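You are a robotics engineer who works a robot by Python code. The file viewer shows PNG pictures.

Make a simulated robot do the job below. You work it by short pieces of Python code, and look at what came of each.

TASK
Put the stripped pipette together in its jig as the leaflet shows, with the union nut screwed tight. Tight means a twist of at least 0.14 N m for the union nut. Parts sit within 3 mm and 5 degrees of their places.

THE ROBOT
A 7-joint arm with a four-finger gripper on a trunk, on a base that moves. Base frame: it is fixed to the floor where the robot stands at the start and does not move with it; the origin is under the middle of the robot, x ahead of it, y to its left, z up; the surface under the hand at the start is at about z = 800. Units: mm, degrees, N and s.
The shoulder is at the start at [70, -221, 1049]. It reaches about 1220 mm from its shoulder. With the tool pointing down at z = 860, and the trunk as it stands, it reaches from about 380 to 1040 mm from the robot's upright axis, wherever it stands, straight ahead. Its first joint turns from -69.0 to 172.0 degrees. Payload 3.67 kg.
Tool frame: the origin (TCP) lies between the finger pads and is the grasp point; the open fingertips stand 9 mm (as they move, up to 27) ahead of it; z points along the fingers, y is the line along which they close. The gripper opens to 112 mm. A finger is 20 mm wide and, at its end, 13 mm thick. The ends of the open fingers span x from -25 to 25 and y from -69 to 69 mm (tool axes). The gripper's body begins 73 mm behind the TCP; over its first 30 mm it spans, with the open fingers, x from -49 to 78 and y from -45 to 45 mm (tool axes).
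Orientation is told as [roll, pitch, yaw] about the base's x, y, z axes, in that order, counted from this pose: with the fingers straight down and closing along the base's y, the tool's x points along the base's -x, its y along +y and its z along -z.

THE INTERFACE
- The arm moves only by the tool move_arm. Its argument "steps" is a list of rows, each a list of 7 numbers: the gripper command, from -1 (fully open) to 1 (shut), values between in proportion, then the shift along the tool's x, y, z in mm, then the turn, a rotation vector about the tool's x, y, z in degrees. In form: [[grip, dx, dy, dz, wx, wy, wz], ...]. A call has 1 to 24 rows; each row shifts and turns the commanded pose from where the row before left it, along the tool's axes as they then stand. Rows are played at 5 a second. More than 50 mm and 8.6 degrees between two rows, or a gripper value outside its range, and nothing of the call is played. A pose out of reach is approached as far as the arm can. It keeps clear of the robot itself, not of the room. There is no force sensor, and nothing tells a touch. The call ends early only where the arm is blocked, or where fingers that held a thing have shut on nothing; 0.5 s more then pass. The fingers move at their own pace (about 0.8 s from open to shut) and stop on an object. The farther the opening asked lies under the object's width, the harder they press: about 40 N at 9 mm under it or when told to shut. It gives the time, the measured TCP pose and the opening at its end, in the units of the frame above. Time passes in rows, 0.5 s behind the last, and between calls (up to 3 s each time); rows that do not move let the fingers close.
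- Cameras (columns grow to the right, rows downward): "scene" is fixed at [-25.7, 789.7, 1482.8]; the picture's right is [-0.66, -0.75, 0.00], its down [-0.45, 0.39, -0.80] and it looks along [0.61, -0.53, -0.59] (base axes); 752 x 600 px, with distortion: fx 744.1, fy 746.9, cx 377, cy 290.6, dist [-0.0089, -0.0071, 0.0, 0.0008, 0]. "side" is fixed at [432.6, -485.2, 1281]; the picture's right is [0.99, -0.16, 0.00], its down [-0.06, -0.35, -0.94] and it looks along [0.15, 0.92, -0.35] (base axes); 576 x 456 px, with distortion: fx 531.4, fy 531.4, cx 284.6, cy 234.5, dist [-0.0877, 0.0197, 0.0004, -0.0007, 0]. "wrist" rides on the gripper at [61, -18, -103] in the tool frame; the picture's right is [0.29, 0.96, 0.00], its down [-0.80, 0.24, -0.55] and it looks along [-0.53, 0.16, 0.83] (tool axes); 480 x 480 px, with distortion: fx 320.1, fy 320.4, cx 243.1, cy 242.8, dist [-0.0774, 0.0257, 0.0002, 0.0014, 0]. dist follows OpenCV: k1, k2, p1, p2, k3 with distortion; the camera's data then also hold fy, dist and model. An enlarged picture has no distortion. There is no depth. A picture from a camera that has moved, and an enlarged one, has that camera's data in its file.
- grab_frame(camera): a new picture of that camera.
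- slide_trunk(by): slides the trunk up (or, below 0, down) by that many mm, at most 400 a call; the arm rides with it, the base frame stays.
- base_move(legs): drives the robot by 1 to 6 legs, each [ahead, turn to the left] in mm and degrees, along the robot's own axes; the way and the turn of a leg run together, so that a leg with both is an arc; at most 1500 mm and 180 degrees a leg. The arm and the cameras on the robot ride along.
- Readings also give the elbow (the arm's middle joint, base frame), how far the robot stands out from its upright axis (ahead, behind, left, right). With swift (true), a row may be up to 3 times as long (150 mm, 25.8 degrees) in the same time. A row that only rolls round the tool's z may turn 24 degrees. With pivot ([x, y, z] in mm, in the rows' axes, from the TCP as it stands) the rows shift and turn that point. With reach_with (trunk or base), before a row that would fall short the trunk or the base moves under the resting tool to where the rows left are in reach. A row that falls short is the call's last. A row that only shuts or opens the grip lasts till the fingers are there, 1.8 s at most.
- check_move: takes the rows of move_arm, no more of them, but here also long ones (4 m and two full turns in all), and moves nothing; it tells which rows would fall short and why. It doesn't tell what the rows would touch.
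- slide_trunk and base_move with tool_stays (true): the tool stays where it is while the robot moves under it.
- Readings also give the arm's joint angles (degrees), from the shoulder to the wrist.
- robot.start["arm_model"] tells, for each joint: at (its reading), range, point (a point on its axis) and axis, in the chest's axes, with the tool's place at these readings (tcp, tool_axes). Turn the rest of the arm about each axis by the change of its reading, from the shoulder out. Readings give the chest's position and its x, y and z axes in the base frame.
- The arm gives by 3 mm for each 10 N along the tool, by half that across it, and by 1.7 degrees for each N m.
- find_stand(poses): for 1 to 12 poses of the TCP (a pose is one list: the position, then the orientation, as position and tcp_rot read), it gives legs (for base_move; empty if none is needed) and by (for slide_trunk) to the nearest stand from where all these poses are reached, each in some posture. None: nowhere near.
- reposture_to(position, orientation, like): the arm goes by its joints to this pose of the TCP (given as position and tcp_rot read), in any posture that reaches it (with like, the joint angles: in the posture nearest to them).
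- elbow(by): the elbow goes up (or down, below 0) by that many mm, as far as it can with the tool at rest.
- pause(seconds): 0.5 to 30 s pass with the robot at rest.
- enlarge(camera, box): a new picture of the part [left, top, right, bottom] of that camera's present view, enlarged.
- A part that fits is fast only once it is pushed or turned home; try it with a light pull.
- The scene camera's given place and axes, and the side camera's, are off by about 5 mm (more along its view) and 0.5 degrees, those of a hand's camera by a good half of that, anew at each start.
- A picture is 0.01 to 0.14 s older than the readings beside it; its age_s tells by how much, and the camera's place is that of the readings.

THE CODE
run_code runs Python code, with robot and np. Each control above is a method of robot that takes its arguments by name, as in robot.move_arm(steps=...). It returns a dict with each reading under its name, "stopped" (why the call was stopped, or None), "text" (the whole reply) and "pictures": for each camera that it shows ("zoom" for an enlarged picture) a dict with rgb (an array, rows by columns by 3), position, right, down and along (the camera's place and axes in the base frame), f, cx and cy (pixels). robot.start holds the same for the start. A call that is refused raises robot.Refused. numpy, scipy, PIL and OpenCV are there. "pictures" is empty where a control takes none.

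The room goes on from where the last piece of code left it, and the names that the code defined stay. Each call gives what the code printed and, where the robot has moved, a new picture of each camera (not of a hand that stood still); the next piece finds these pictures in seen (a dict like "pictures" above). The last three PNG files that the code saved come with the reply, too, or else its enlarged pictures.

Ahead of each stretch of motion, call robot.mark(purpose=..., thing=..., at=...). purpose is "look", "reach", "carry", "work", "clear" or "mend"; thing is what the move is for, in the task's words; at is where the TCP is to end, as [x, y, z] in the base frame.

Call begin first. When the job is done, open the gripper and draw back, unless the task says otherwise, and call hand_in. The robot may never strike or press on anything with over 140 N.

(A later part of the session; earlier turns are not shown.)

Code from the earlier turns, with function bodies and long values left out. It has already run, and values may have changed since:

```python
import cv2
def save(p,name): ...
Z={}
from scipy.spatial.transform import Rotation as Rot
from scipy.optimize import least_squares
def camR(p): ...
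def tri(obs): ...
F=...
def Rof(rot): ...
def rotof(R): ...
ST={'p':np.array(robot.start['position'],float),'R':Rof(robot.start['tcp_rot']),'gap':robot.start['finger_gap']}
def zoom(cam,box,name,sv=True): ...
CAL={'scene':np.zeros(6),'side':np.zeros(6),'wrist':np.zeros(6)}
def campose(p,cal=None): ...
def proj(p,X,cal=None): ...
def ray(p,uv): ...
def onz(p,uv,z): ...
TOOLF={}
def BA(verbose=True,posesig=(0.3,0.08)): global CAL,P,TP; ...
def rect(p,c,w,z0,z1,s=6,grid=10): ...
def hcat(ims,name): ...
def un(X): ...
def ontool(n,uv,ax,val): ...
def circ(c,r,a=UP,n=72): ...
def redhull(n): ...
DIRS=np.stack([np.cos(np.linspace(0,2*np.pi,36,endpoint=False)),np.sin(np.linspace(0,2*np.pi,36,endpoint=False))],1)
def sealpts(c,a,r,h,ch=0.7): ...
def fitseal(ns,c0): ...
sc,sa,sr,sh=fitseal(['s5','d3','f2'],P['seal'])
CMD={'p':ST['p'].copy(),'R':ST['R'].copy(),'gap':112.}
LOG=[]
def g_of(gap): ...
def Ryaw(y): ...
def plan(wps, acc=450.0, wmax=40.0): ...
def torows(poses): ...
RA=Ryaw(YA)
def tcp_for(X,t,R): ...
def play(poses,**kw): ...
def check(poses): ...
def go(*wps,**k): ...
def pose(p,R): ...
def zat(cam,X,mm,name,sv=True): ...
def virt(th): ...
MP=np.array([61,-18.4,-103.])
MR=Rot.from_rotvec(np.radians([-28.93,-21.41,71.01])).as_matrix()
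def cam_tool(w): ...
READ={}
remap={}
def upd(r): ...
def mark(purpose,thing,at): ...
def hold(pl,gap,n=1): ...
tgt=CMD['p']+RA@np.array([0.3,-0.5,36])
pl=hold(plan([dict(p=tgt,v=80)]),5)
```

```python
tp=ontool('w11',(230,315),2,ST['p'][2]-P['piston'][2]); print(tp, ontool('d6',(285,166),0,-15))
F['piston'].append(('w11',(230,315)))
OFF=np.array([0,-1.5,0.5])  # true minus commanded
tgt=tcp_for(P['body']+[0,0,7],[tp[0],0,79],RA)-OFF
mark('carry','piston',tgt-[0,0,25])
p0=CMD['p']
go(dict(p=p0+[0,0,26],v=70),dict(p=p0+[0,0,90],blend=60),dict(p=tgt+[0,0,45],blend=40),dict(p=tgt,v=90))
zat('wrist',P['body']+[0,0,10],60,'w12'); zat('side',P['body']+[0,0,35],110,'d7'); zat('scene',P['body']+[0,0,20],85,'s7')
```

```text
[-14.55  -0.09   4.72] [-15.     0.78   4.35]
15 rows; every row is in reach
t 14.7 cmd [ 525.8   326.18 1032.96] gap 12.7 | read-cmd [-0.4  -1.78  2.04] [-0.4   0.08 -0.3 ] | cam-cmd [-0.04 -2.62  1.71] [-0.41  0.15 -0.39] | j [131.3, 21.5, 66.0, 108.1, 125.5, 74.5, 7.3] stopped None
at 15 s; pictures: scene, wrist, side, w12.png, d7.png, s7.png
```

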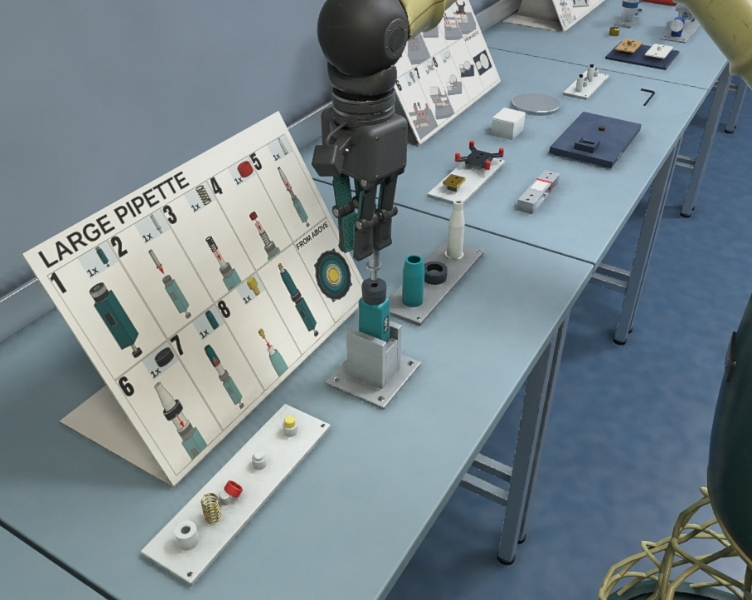

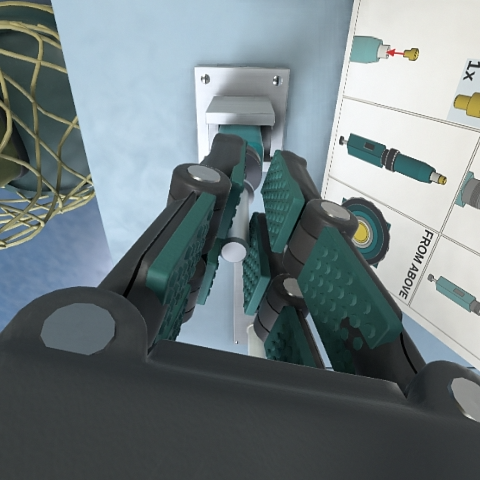

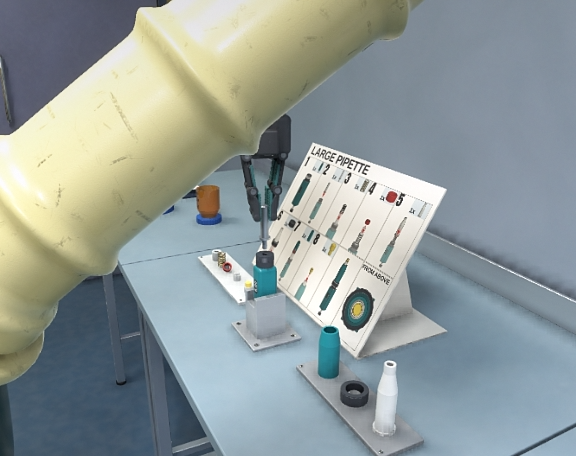

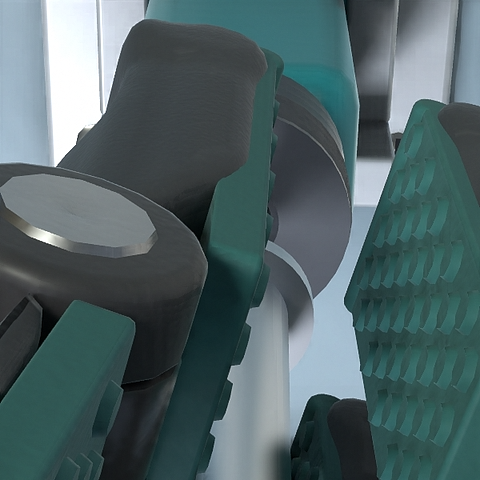

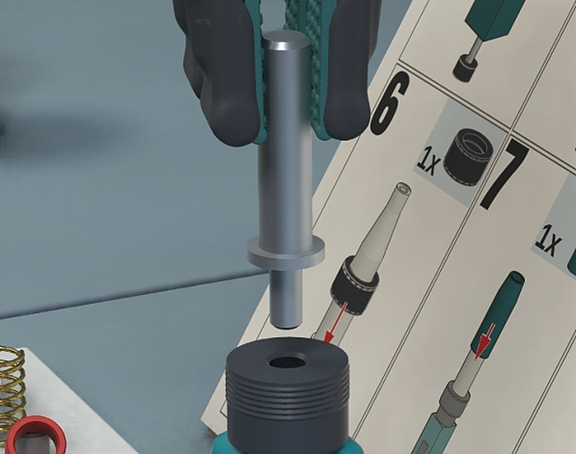

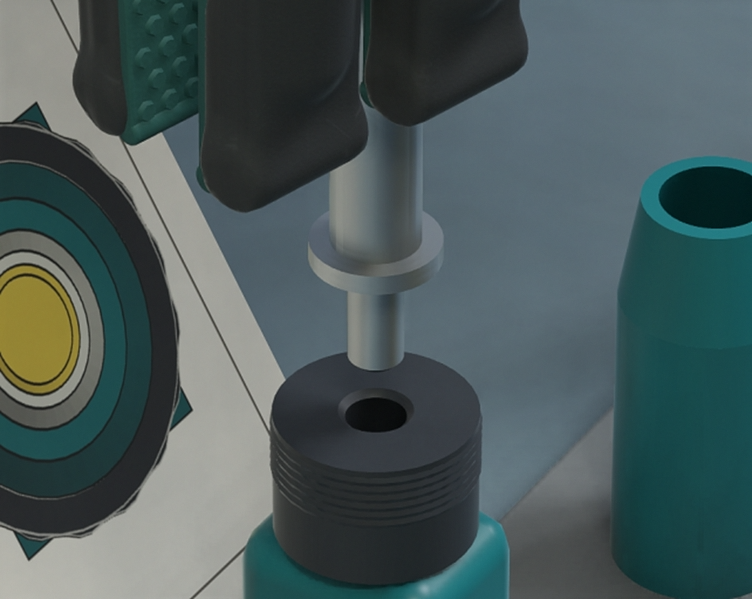

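```python
from scipy.ndimage import gaussian_filter1d
def rtdir(n,c):
    o,R=campose(Z[n]); d=np.array([c[0]-o[0],c[1]-o[1]]); d/=np.linalg.norm(d); return np.array([d[1],-d[0]])
def edges(n,c,z0,z1,r,srch=2.5,tol=0.6):
    s=20; w=r+srch+2; im=rect(n,c,w,z0,z1,s,0).astype(float)
    g=np.linalg.norm(gaussian_filter1d(im,2,axis=1,order=1),axis=2); g=np.sqrt(g).mean(0); us=np.arange(-w,w,1/s)[:len(g)]
    best=None
    for i in np.where(abs(us+r)<srch)[0]:
        js=np.where(abs(us-us[i]-2*r)<2*tol)[0]
        if len(js)==0: continue
        j=js[np.argmax(g[js])]
        if best is None or g[i]+g[j]>best[0]: best=(g[i]+g[j],us[i],us[j])
    return (best[1]+best[2])/2,(best[2]-best[1])
def offs(ns,c,z0,z1,r,**k):
    e=[edges(n,c,z0,z1,r,**k) for n in ns]; A=np.array([rtdir(n,c) for n in ns])
    d=np.linalg.lstsq(A,np.array([a[0] for a in e]),rcond=None)[0]; print(' z',z0,z1,np.round(e,2).tolist(),'-> dxy',d); return d
B=P['body']
offs(['d7','s7'],B,928,936,15); offs(['d7','s7'],B,960,966,4); offs(['d7','s7'],B,984,992,6.5)
hcat([rect('d7',B,22,920,1035,7,5),rect('s7',B,22,920,1035,7,5)],'m1.png')
```

```text
z 928 936 [[0.05, 30.0], [-0.17, 29.95]] -> dxy [0.07 0.17]
 z 960 966 [[-0.1, 8.0], [-0.67, 7.05]] -> dxy [0.01 0.89]
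 z 984 992 [[0.05, 12.9], [-0.22, 13.05]] -> dxy [0.08 0.23]
at 15 s; pictures: m1.png
```

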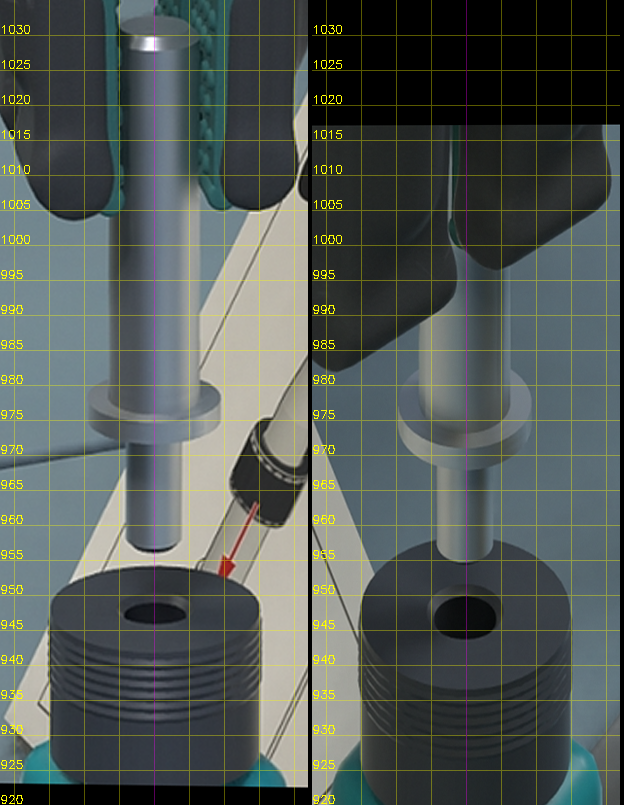

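```python
B=P['body']+[0.07,0.17,0]
go(dict(p=CMD['p']-[0,0,28.5],v=35))
zat('side',B+[0,0,25],100,'d8',0); zat('scene',B+[0,0,25],100,'s8',0)
hcat([rect('d8',B,22,920,1020,7,5),rect('s8',B,22,920,1020,7,5)],'m1.png')
```

```text
5 rows; every row is in reach
t 16.0 cmd [ 525.8   326.18 1004.46] gap 12.7 | read-cmd [ 0.2  -0.88  2.74] [-0.3  -0.01 -0.2 ] | cam-cmd [-0.29 -2.36  3.77] [-0.34  0.09 -0.26] | j [130.0, 21.3, 64.8, 109.3, 123.7, 72.4, 8.2] stopped None
at 16 s; pictures: scene, wrist, side, m1.png
```

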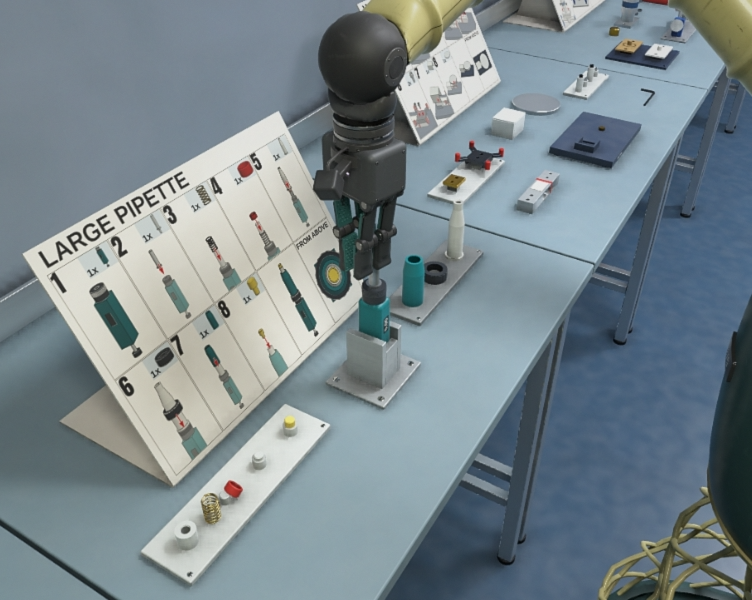

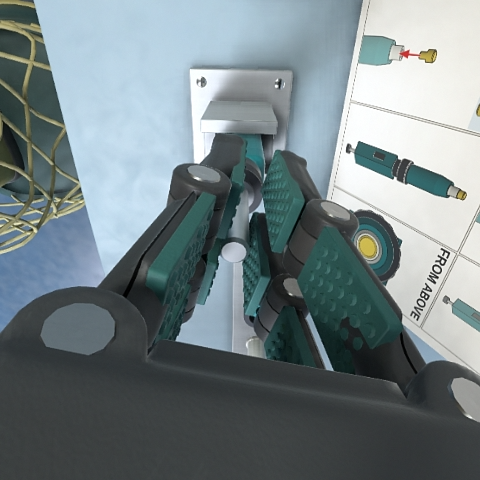

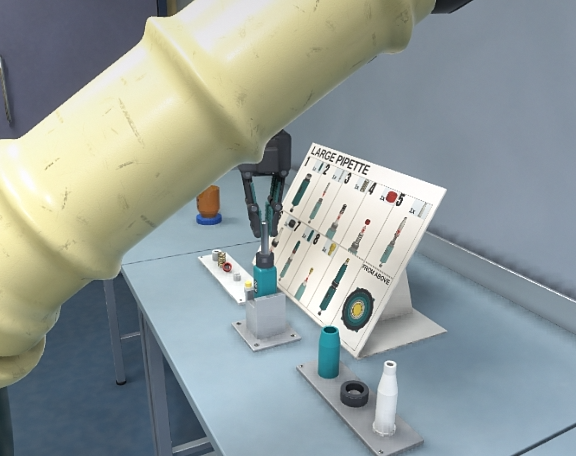

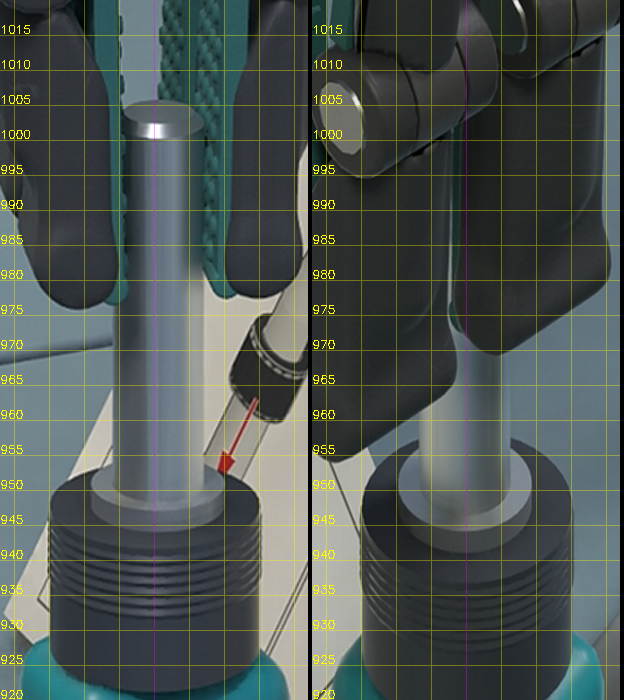

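```python
def goldmask(im):
    im=im.astype(float); return (im[...,0]>1.25*im[...,2]+8)&(im[...,1]>0.72*im[...,0])
def goldext(n,c,z0,z1,w=13):
    s=20; m=goldmask(rect(n,c,w,z0,z1,s,0)); k=np.where(m.sum(0)>12)[0]; return ((k[0]+k[-1])/2/s-w,(k[-1]-k[0])/s)
def goldoffs(ns,c,z0,z1):
    e=[goldext(n,c,z0,z1) for n in ns]; A=np.array([rtdir(n,c) for n in ns]); d=np.linalg.lstsq(A,np.array([a[0] for a in e]),rcond=None)[0]; print(np.round(e,2).tolist(),d); return d
d=goldoffs(['s1','d3','w4','w8'],P['spring'],826,840); goldoffs(['s1','w4'],P['spring'],806,820)
SP=np.r_[P['spring'][:2]+d,838.3]
OFF1=np.array([-0.2,-1.5,0.8])
tgt=tcp_for(SP,[-15,0,27+9],RA)-OFF1
p0=CMD['p']
mark('clear','piston',p0+[0,0,45])
play(hold([],32))
mark('reach','spring',tgt-[0,0,18])
go(dict(p=p0+[0,0,58],v=150,blend=28),dict(p=np.r_[p0[:2]*.75+tgt[:2]*.25,p0[2]+50],blend=40),dict(p=tgt+[0,0,50],blend=40),dict(p=tgt,v=100))
zat('wrist',SP-[0,0,8],60,'w13'); zat('side',SP,80,'d9'); zoom('wrist',[150,50,300,200],'w14')
```

```text
[[-0.1, 17.7], [-0.25, 17.5], [-0.07, 17.75], [0.35, 17.9]] [-0.24  0.05]
[[-0.1, 17.8], [0.0, 17.8]] [0.08 0.07]
t 16.6 cmd [ 525.8   326.18 1004.46] gap 31.6 | read-cmd [-1.2  -1.98 -0.46] [-0.3  -0.01 -0.2 ] | cam-cmd [-0.38 -1.59  0.13] [-0.25  0.2  -0.26] | j [129.9, 21.3, 64.7, 109.4, 123.5, 72.2, 8.2] stopped None
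13 rows; every row is in reach
t 19.7 cmd [464.3  610.18 873.5 ] gap 31.6 | read-cmd [ 1.9  -1.68  1.5 ] [-0.4  -0.02 -0.2 ] | cam-cmd [ 1.29 -2.35  1.52] [-0.22  0.03 -0.3 ] | j [114.8, -10.7, 63.9, 75.7, 123.5, 69.6, 8.3] stopped None
at 20 s; pictures: scene, wrist, side, w13.png, d9.png, w14.png
```

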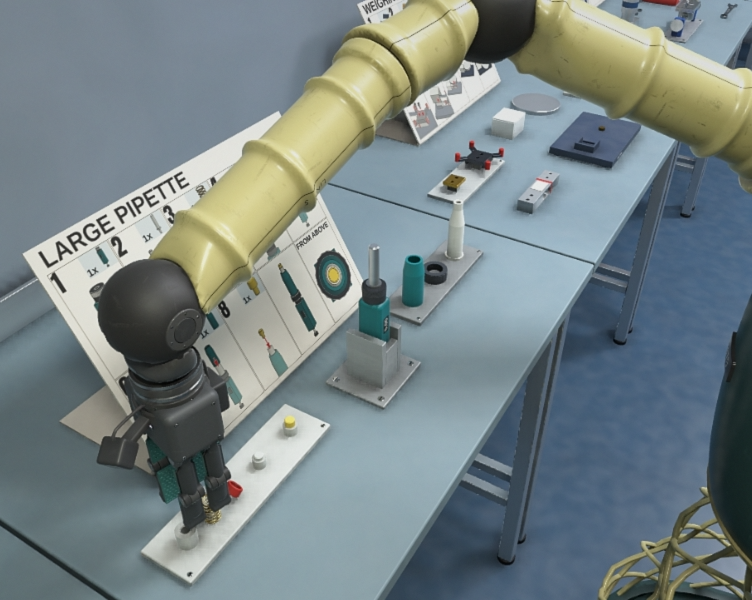

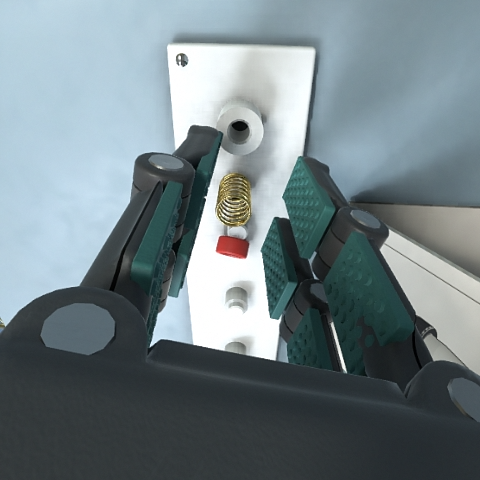

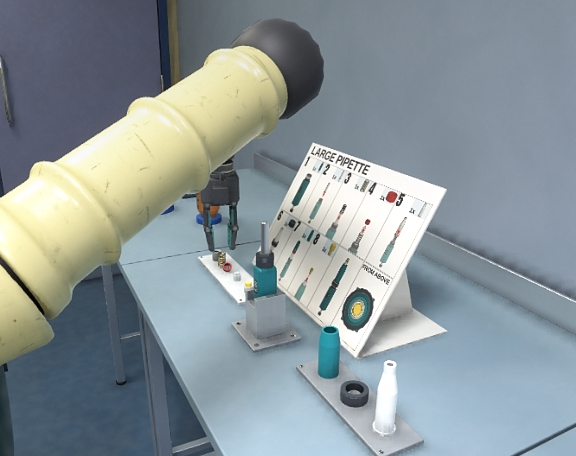

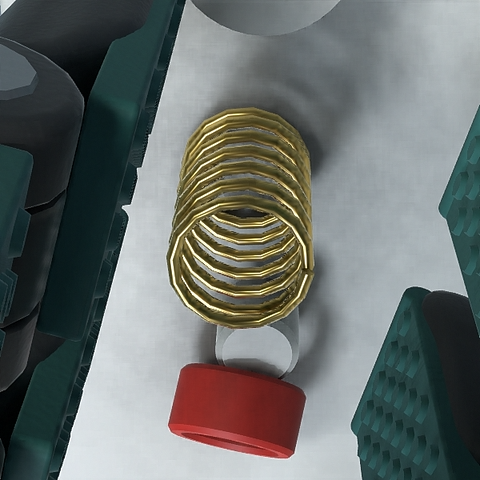

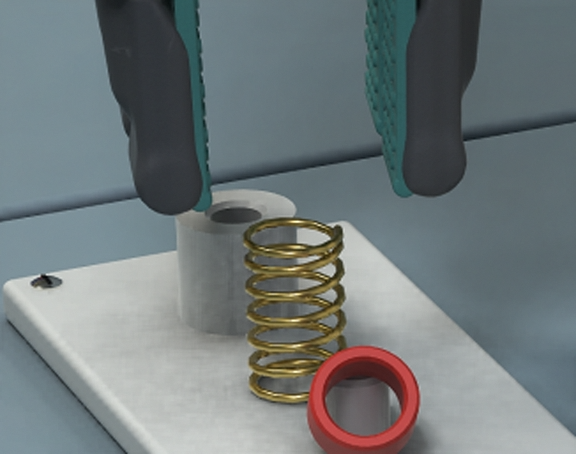

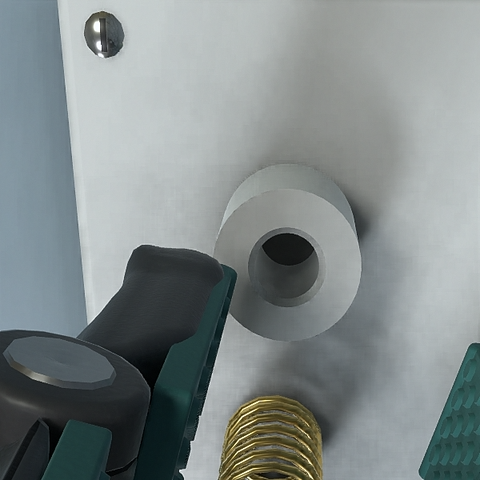

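```python
F['scr2'].append(('w14',(103.5,34.5))); F['spring']=[('w13',(240,262.5)),('d9',(294,236)),('w4',(199,339))]
F['holder']=[('w14',(286.5,265.5)),('d9',(236,210))]
BA(False,(0.5,0.1))
print(P['spring'],P['holder'],P['body'],P['scr2'],CAL)
for z in (36,37,38,39): print(ontool('w13',(240,262.5),2,z))
print(ontool('d9',(294,236),0,-14.5),ontool('d9',(205,211),0,-25),ontool('d9',(402,197),0,-25))
print(ST['R'].T@(P['spring']-ST['p']),ST['R'].T@(P['holder']-ST['p']))
sc,sa,sr,sh=fitseal(['s5','d3','f2','w4','w8','w13'],sc); print(sc,sa)
```

```text
[464.59 593.99 836.56] [455.28 629.53 827.75] [526.41 310.07 947.26] [420.06 647.25 808.05] {'scene': array([-0.99,  3.3 ,  0.23, -0.05,  0.09, -0.26]), 'side': array([-0.46,  0.53, -5.06,  0.21,  0.04, -0.18]), 'wrist': array([-0.48,  0.89,  1.5 , -0.07, -0.01, -0.15])}
[-12.3   -1.68  36.  ]
[-12.81  -1.56  37.  ]
[-13.33  -1.44  38.  ]
[-13.85  -1.32  39.  ]
[-14.5   -1.55  38.18] [-25.   -17.74  27.94] [-25.    17.01  27.94]
[-13.64  -1.55  38.51] [22.29 -9.35 47.2 ]
[474.8  560.23 817.44  48.45 -87.14   9.52  10.     0.05   0.2   -0.36  -0.21  -0.2   -0.08   0.53   0.31  -0.1    0.06   0.08   0.11] 0.08365756442625522
[474.8  560.23 817.44] [ 0.04 -0.75  0.66]
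at 20 s; pictures: none, as the robot has not moved
```

```python
tgt=CMD['p']+RA@np.array([1.3,-1.35,17.8])
mark('reach','spring',tgt)
pl=hold(plan([dict(p=tgt,v=50,gap=26)]),12); assert check(pl); play(pl)
zat('wrist',SP-[0,0,8],60,'w15'); zat('side',SP,80,'d10')
```

```text
4 rows; every row is in reach
t 21.0 cmd [462.89 611.41 855.7 ] gap 18.2 | read-cmd [ 0.41 -1.31 -0.7 ] [-0.4   0.08 -0.2 ] | cam-cmd [ 1.68 -1.45  0.87] [-0.39  0.1  -0.21] | j [113.7, -11.2, 63.2, 75.5, 122.8, 68.6, 8.6] stopped None
at 21 s; pictures: scene, wrist, side, w15.png, d10.png
```

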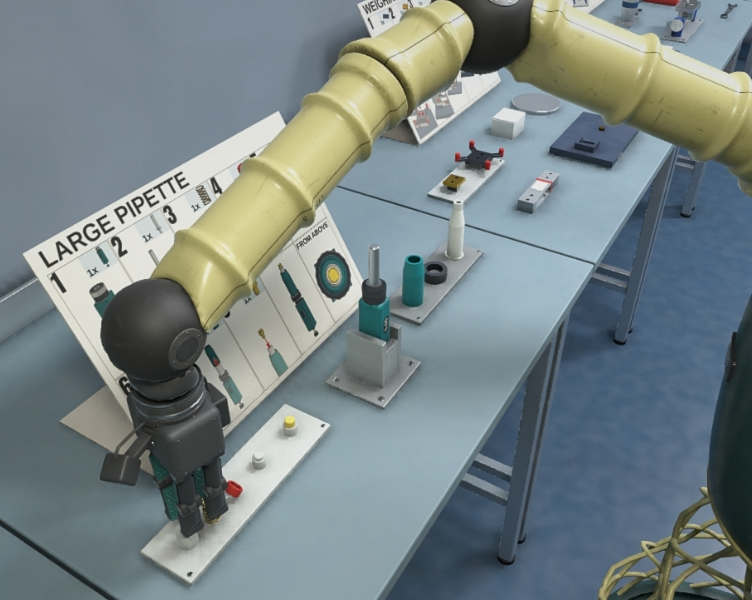

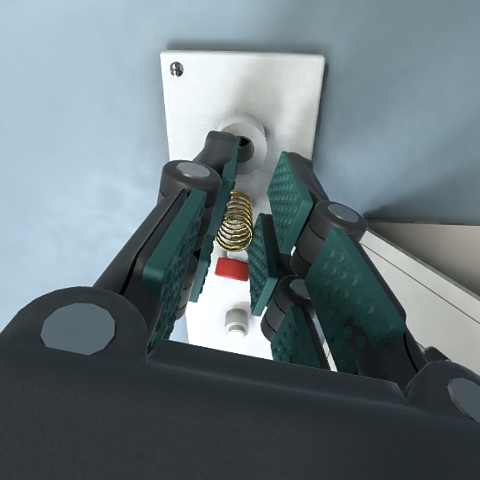

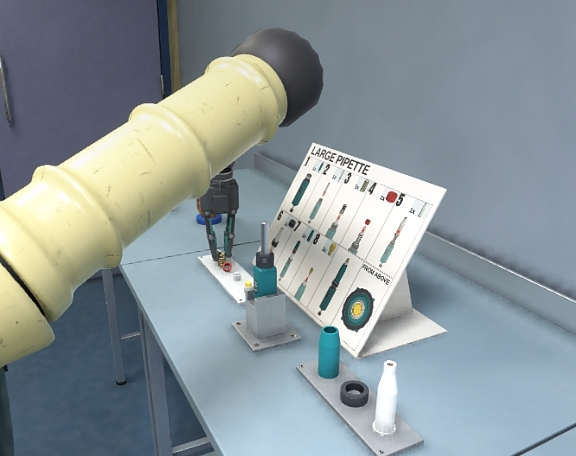

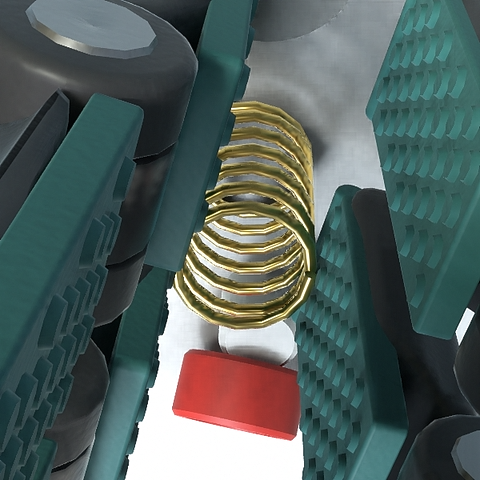

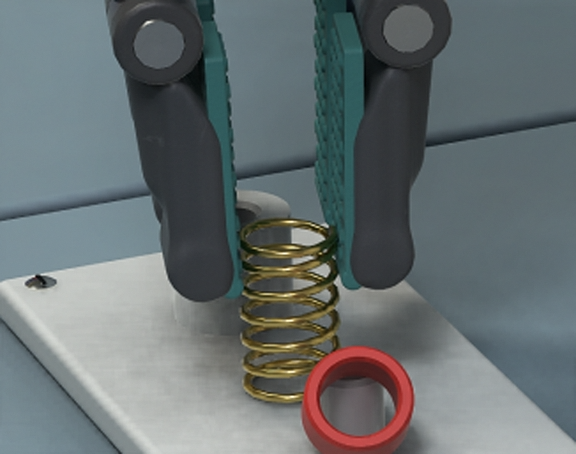

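```python
tp=ontool('w15',(244,262),2,20.2); print(tp)
OFF=np.array([-0.2,-2.2,1.5])
tgt=tcp_for([B[0],B[1],1003+6],[tp[0],0,49],RA)-OFF
mark('carry','spring',tgt-[0,0,58])
p0=CMD['p']
go(dict(p=p0+[0,0,25],v=90),dict(p=p0+[0,0,110],blend=75),dict(p=tgt+[0,0,45],blend=40),dict(p=tgt,v=90))
zat('wrist',[B[0],B[1],1022],60,'w16'); zat('side',[B[0],B[1],1005],90,'d11',0); zat('scene',[B[0],B[1],1005],80,'s11',0)
offs(['d11','s11'],B,985,997,6.5); goldoffs(['d11','s11'],B,1003,1016); goldoffs(['d11','s11'],B,1020,1032)
hcat([rect('d11',B,22,965,1050,8,5),rect('s11',B,22,965,1050,8,5)],'m1.png')
```

```text
[-15.34  -0.13  20.2 ]
14 rows; every row is in reach
t 24.2 cmd [ 526.04  327.84 1056.5 ] gap 18.2 | read-cmd [ 0.66 -1.44  1.1 ] [-0.4   0.08 -0.2 ] | cam-cmd [ 0.48 -1.68  0.03] [-0.27  0.16 -0.25] | j [132.2, 21.6, 67.1, 106.7, 126.8, 76.5, 6.4] stopped None
 z 985 997 [[0.55, 12.9], [-0.22, 13.05]] -> dxy [ 0.53 -0.17]
[[1.2, 17.5], [0.1, 17.4]] [ 1.08 -1.07]
[[1.28, 17.45], [-1.0, 1.6]] [1.31 0.19]
at 24 s; pictures: scene, wrist, side, w16.png, m1.png
```

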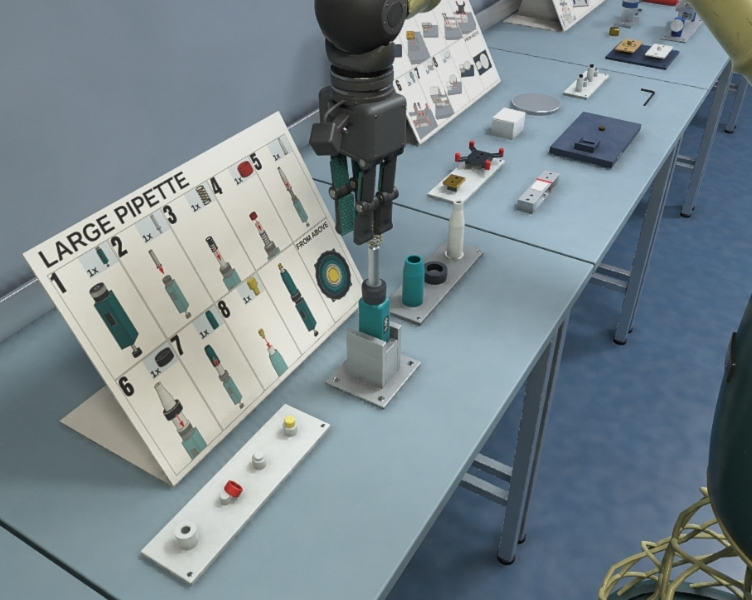

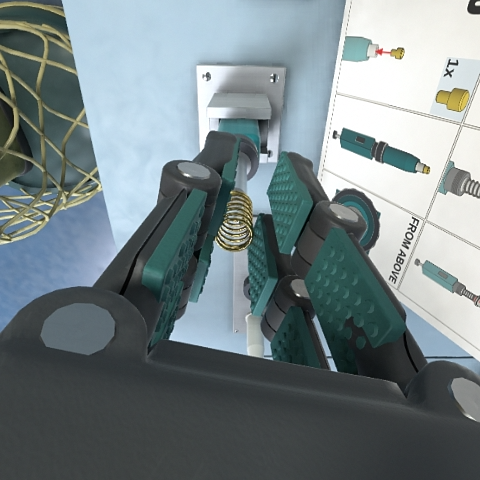

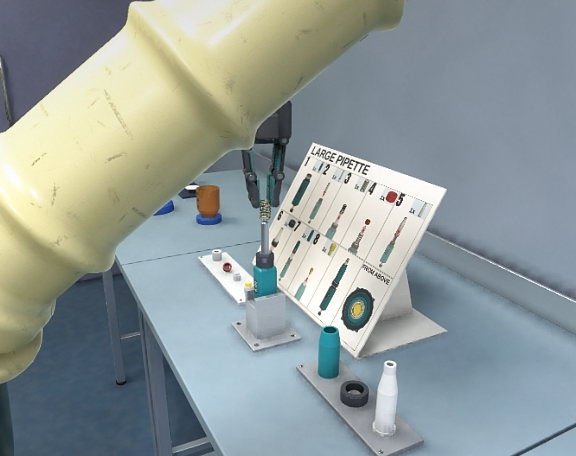

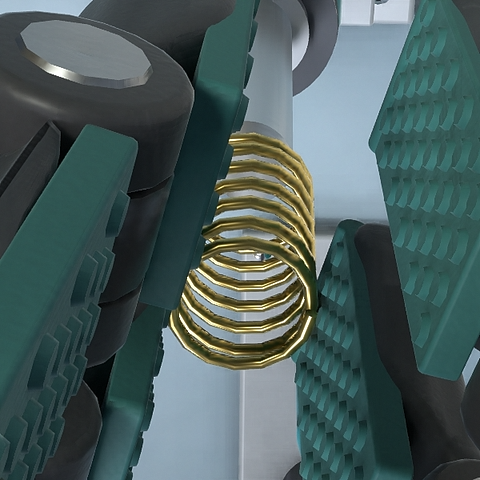

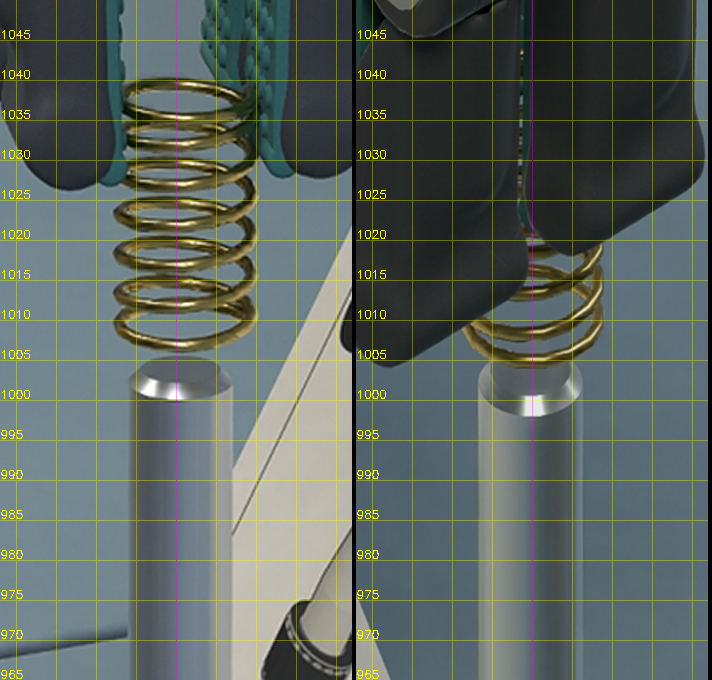

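```python
p0=CMD['p']+[-0.55,0.9,0]
go(dict(p=p0-[0,0,2.5],v=15),dict(p=p0-[0,0,11],v=25),dict(p=p0-[0,0,58],v=60))
zat('side',[B[0],B[1],975],90,'d12',0); zat('scene',[B[0],B[1],975],80,'s12',0)
hcat([rect('d12',B,22,930,1015,8,5),rect('s12',B,22,930,1015,8,5)],'m1.png')
```

```text
8 rows; every row is in reach
t 26.2 cmd [525.49 328.74 998.5 ] gap 18.2 | read-cmd [ 0.91 -1.04  0.6 ] [-0.4   0.08 -0.2 ] | cam-cmd [ 0.63 -1.98  1.51] [-0.38  0.25 -0.27] | j [129.4, 21.0, 64.6, 109.3, 123.2, 72.0, 8.4] stopped None
at 26 s; pictures: scene, wrist, side, m1.png
```

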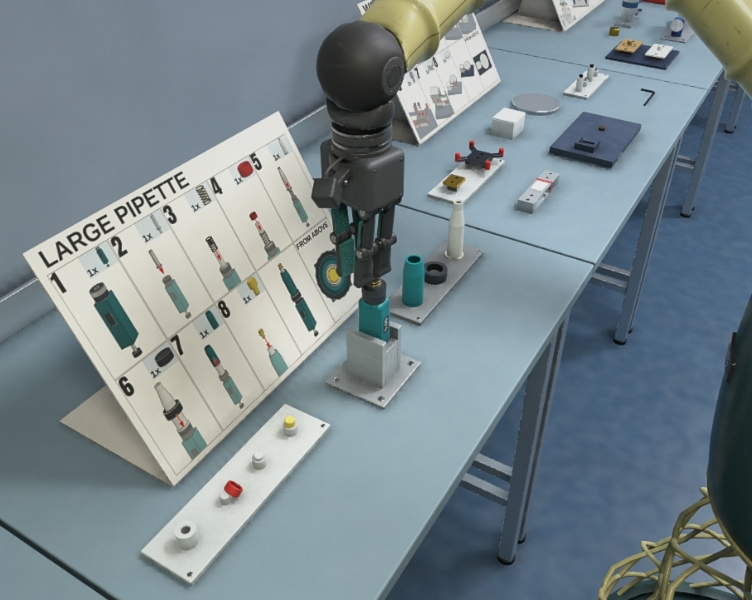

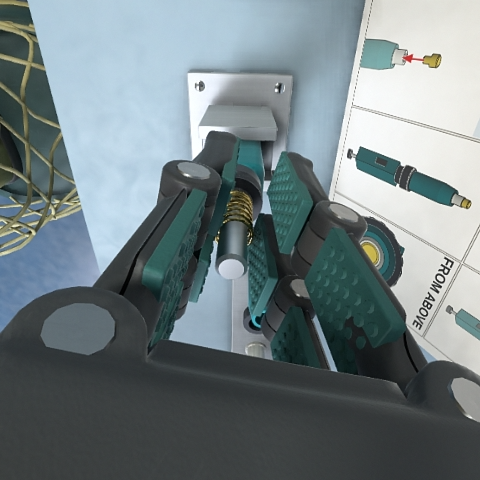

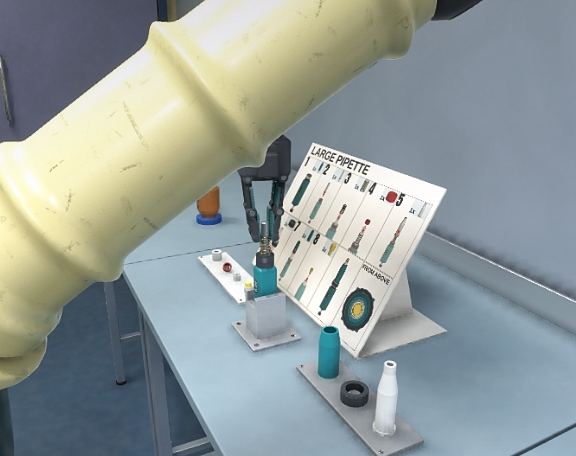

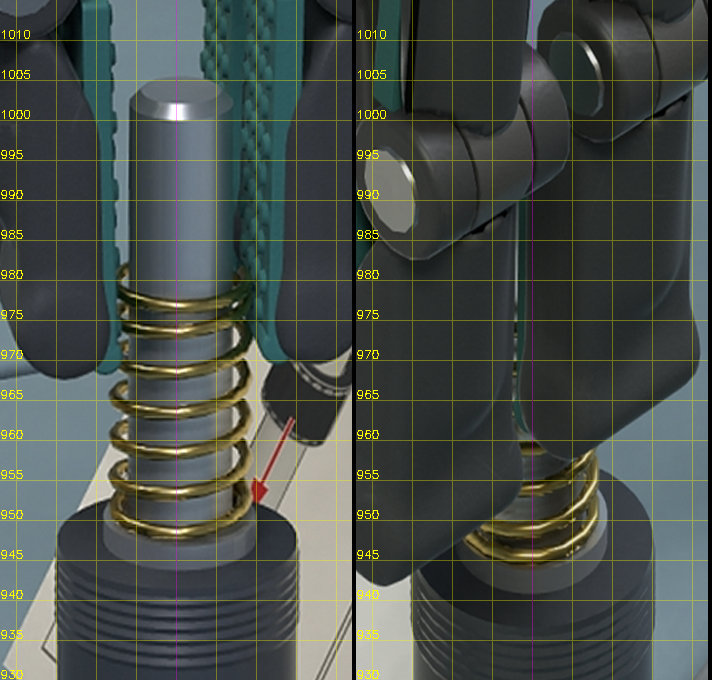

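```python
TILT=np.degrees(np.arccos(sa[2]))
def Rtilt(a): return RA@Rot.from_euler('y',a,degrees=True).as_matrix()
RP=Rtilt(24); print(RP[:,2],RP[:,0],TILT, RP.T@sa)
OFF1=np.array([1.2,-1.7,0.9])
grasp=tcp_for(sc,[-16,0,23.4],RP)-OFF1; tgt=grasp-RP[:,2]*22
p0=CMD['p']
mark('clear','spring',p0+[0,0,55])
play(hold([],33))
mark('reach','red seal',grasp)
go(dict(p=p0+[0,0,66],v=150,blend=28),dict(p=np.r_[p0[:2]*.72+tgt[:2]*.28,p0[2]+58],blend=40),dict(p=tgt-RP[:,2]*45,R=RP,blend=35),dict(p=tgt,v=100))
print(ST['last']['elbow'])
zat('wrist',sc,55,'w17'); zat('side',sc+[0,0,10],80,'d13'); zoom('wrist',[140,40,340,240],'w18')
```

```text
[-0.02  0.41 -0.91] [-0.04  0.91  0.41] 48.4489467650728 [-0.41  0.   -0.91]
t 26.7 cmd [525.49 328.74 998.5 ] gap 33.0 | read-cmd [ 1.11 -1.14  0.3 ] [-0.4   0.08 -0.2 ] | cam-cmd [ 0.88 -2.06  1.29] [-0.37  0.28 -0.27] | j [129.4, 21.0, 64.6, 109.3, 123.2, 72.0, 8.4] stopped None
13 rows; every row is in reach
t 29.9 cmd [473.78 558.08 864.53] gap 33.0 | read-cmd [-0.18 -0.68  1.67] [-0.11  0.18 -0.22] | cam-cmd [ 0.68 -1.86  2.22] [-0.1   0.22 -0.09] | j [116.9, 3.6, 62.3, 98.4, 106.4, 40.4, 21.8] stopped None
[581.4, 42.7, 1271.7]
at 30 s; pictures: scene, wrist, side, w17.png, d13.png, w18.png
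```

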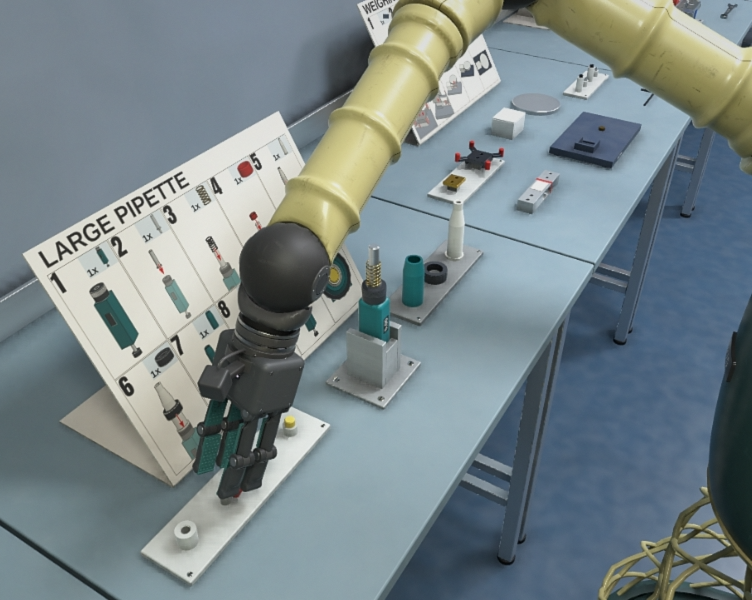

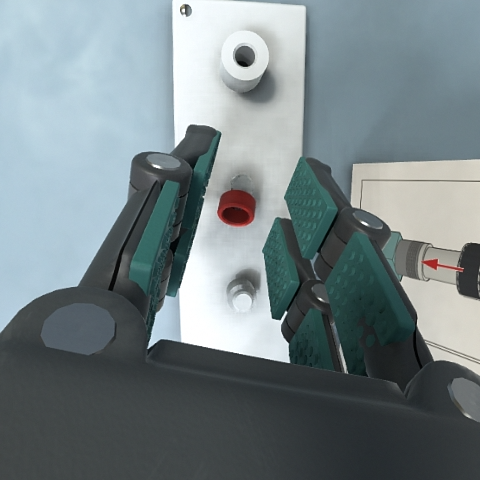

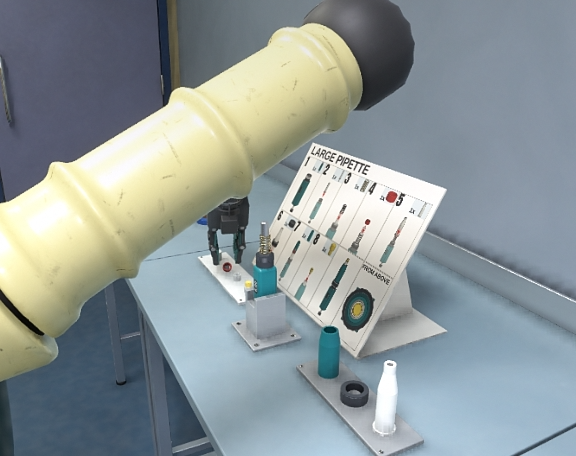

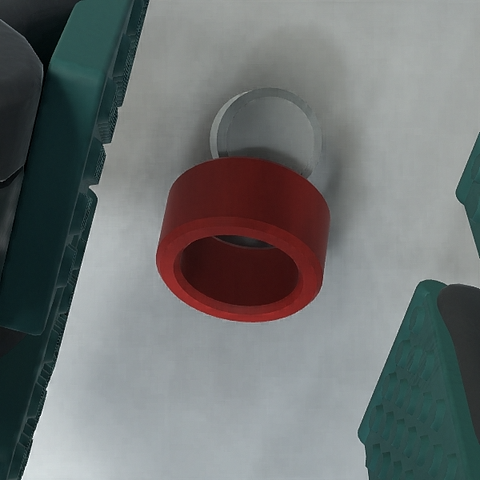

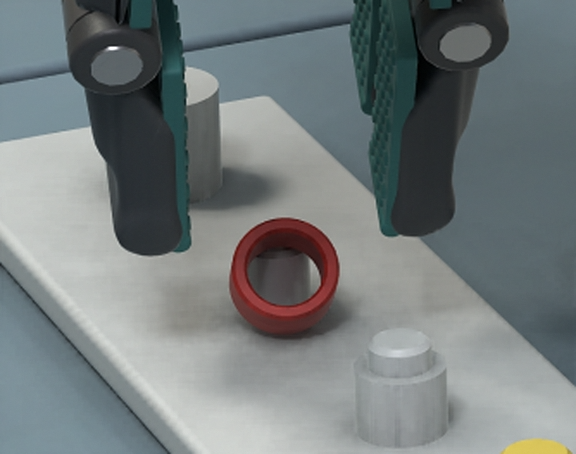

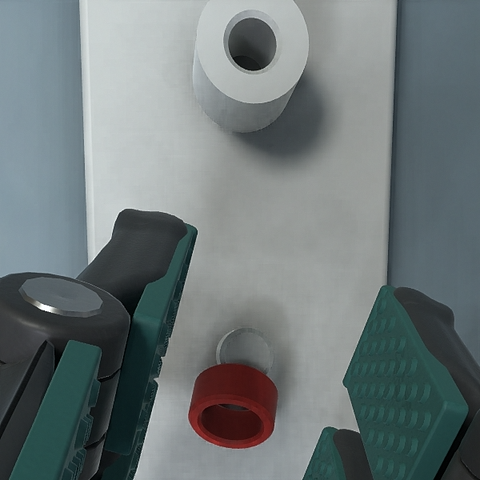

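```python
c2,a2,_,_=fitseal(['s5','d13','w17'],sc); print(ST['R'].T@(c2-ST['p']),ST['R'].T@a2)
print(ST['R'].T@(sc-ST['p']))
print(ontool('d13',(185,251),0,-25),ontool('d13',(386,237),0,-25),ontool('d13',(290.5,54),0,-26), ontool('d10',((159+408)/2,(39+27)/2),0,-26))
print(onz('w18',(252,41),P['holder'][2])-P['holder'])
```

```text
[474.61 560.42 817.65  49.58 -86.46   9.47  10.36   0.13   0.12  -0.19   0.15   0.36   0.08] 0.07256114043568535
[-16.07   0.53  46.58] [-0.43  0.01 -0.9 ]
[-16.34   0.71  46.68]
[-25.   -18.22  28.59] [-25.    17.35  28.85] [-26.    -0.4  -20.37] [-26.    -0.73 -22.33]
[0.2  0.05 0.  ]
at 30 s; pictures: none, as the robot has not moved
```

```python
tgt=CMD['p']+RP@np.array([0,0.7,22.9])
mark('reach','red seal',tgt)
pl=hold(plan([dict(p=tgt,v=50,gap=26)]),12.5); assert check(pl); play(pl)
zat('wrist',sc,50,'w19'); zat('side',sc+[0,0,5],70,'d14')
```

```text
4 rows; every row is in reach
t 31.3 cmd [474.04 567.42 843.61] gap 19.3 | read-cmd [ 0.66 -1.52  1.09] [-0.12  0.36 -0.04] | cam-cmd [-0.01 -2.4   1.38] [-0.12  0.41 -0.23] | j [115.4, 2.3, 61.4, 97.0, 105.4, 39.5, 22.1] stopped None
at 31 s; pictures: scene, wrist, side, w19.png, d14.png
```

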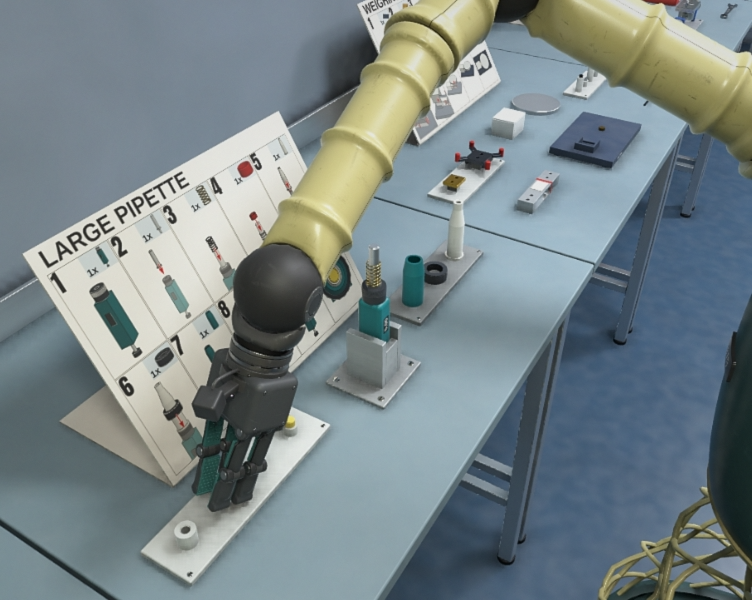

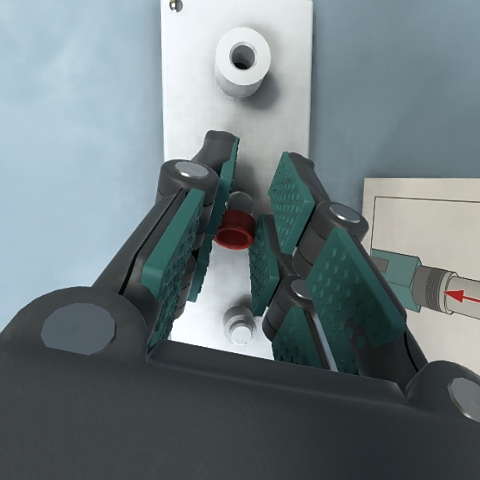

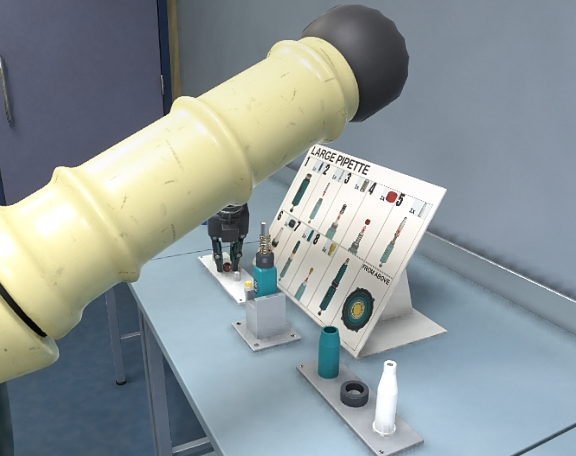

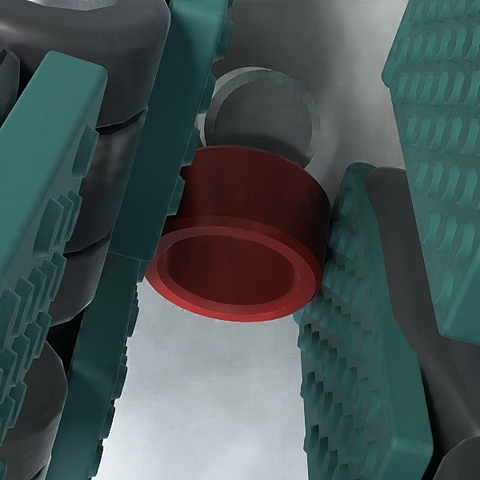

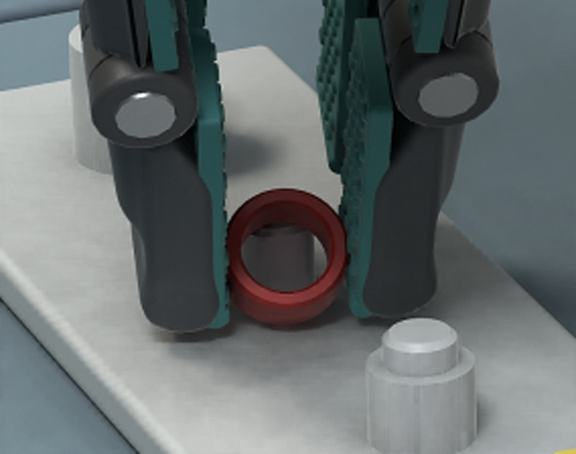

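```python
def fitseal2(ns,c0,a0,skip={}):
    H={n:(redhull(n)@DIRS.T).max(0) for n in ns}; ang=np.arange(36)*10
    e1=np.cross(a0,[1,0,0]); e1/=np.linalg.norm(e1); e2=np.cross(a0,e1)
    def ax(x): a=a0+e1*x[3]/50+e2*x[4]/50; return a/np.linalg.norm(a)
    def res(x):
        pts=sealpts(x[:3],ax(x),9.5,10.05); r=[]
        for i,n in enumerate(ns):
            o,R=campose(Z[n]); s=(x[:3]-o)@R[:,2]/Z[n]['f']; m=np.ones(36,bool)
            for a,b in skip.get(n,[]): m&=~((ang>=a)&(ang<=b))
            r.extend((((proj(n,pts)@DIRS.T).max(0)-H[n])*s+DIRS@x[5+2*i:7+2*i])[m])
        return np.r_[r,x[5:]*0.5]
    s=least_squares(res,np.r_[c0,0,0,np.zeros(2*len(ns))],loss='soft_l1',f_scale=0.1); print(s.x,np.std(s.fun)); return s.x[:3],ax(s.x)
def overlay(n,pts,col=(0,255,0)):
    im=np.asarray(Z[n]['rgb']).astype(np.uint8).copy()
    for u,v in proj(n,pts): cv2.circle(im,(int(round(u)),int(round(v))),1,col,-1)
    return im
c2,a2=fitseal2(['w19','d14'],sc,sa,{'w19':[(180,250)]})
ct=ST['R'].T@(c2-ST['p']); at=ST['R'].T@a2; print(ct,at,np.degrees(np.arctan2(-at[0],-at[2])),np.degrees(np.arcsin(at[1])))
hcat([overlay(n,sealpts(c2,a2,9.5,10)) for n in ['w19','d14']],'m1.png')
```

```text
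[474.46 560.6  817.18   0.09  -0.3   -0.48   0.03   0.18  -0.14] 0.25991796860760863
[-15.31   0.44  23.62] [-0.41  0.01 -0.91] 24.4535277672811 0.3714002110211991
at 31 s; pictures: m1.png
```

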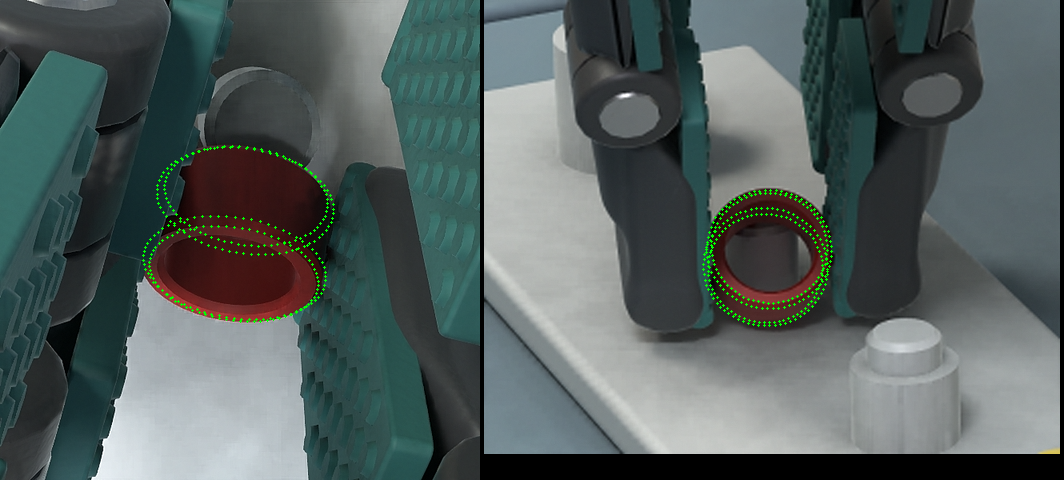

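```python
RQ=Rtilt(-24.3); print(RQ@at)
OFF=np.array([0.6,-1.9,1.0])
PT=np.array([B[0]+0.5,B[1]-0.2,1003.])
tgt=tcp_for(PT+[0,0,10],[-15.6,0.1,23.6],RQ)-OFF
mark('carry','red seal',tgt-[0,0,28])
p0=CMD['p']
go(dict(p=p0+[0,-3,22],v=80),dict(p=p0+[0,-10,115],blend=75,R=Rtilt(12)),dict(p=tgt+[0,0,45],R=RQ,blend=40),dict(p=tgt,v=80))
zat('wrist',PT+[0,0,6],50,'w20'); zat('side',PT+[0,0,0],70,'d15'); zat('scene',PT,70,'s15')
```

```text
[ 0.01 -0.    1.  ]
13 rows; every row is in reach
t 34.4 cmd [ 525.23  335.91 1027.09] gap 19.3 | read-cmd [ 0.37 -1.61  1.41] [-0.3   0.08 -0.04] | cam-cmd [ 0.34 -2.28 -0.5 ] [-0.19  0.15 -0.08] | j [129.6, 9.6, 62.8, 97.1, 131.0, 95.0, 4.4] stopped None
at 34 s; pictures: scene, wrist, side, w20.png, d15.png, s15.png
```

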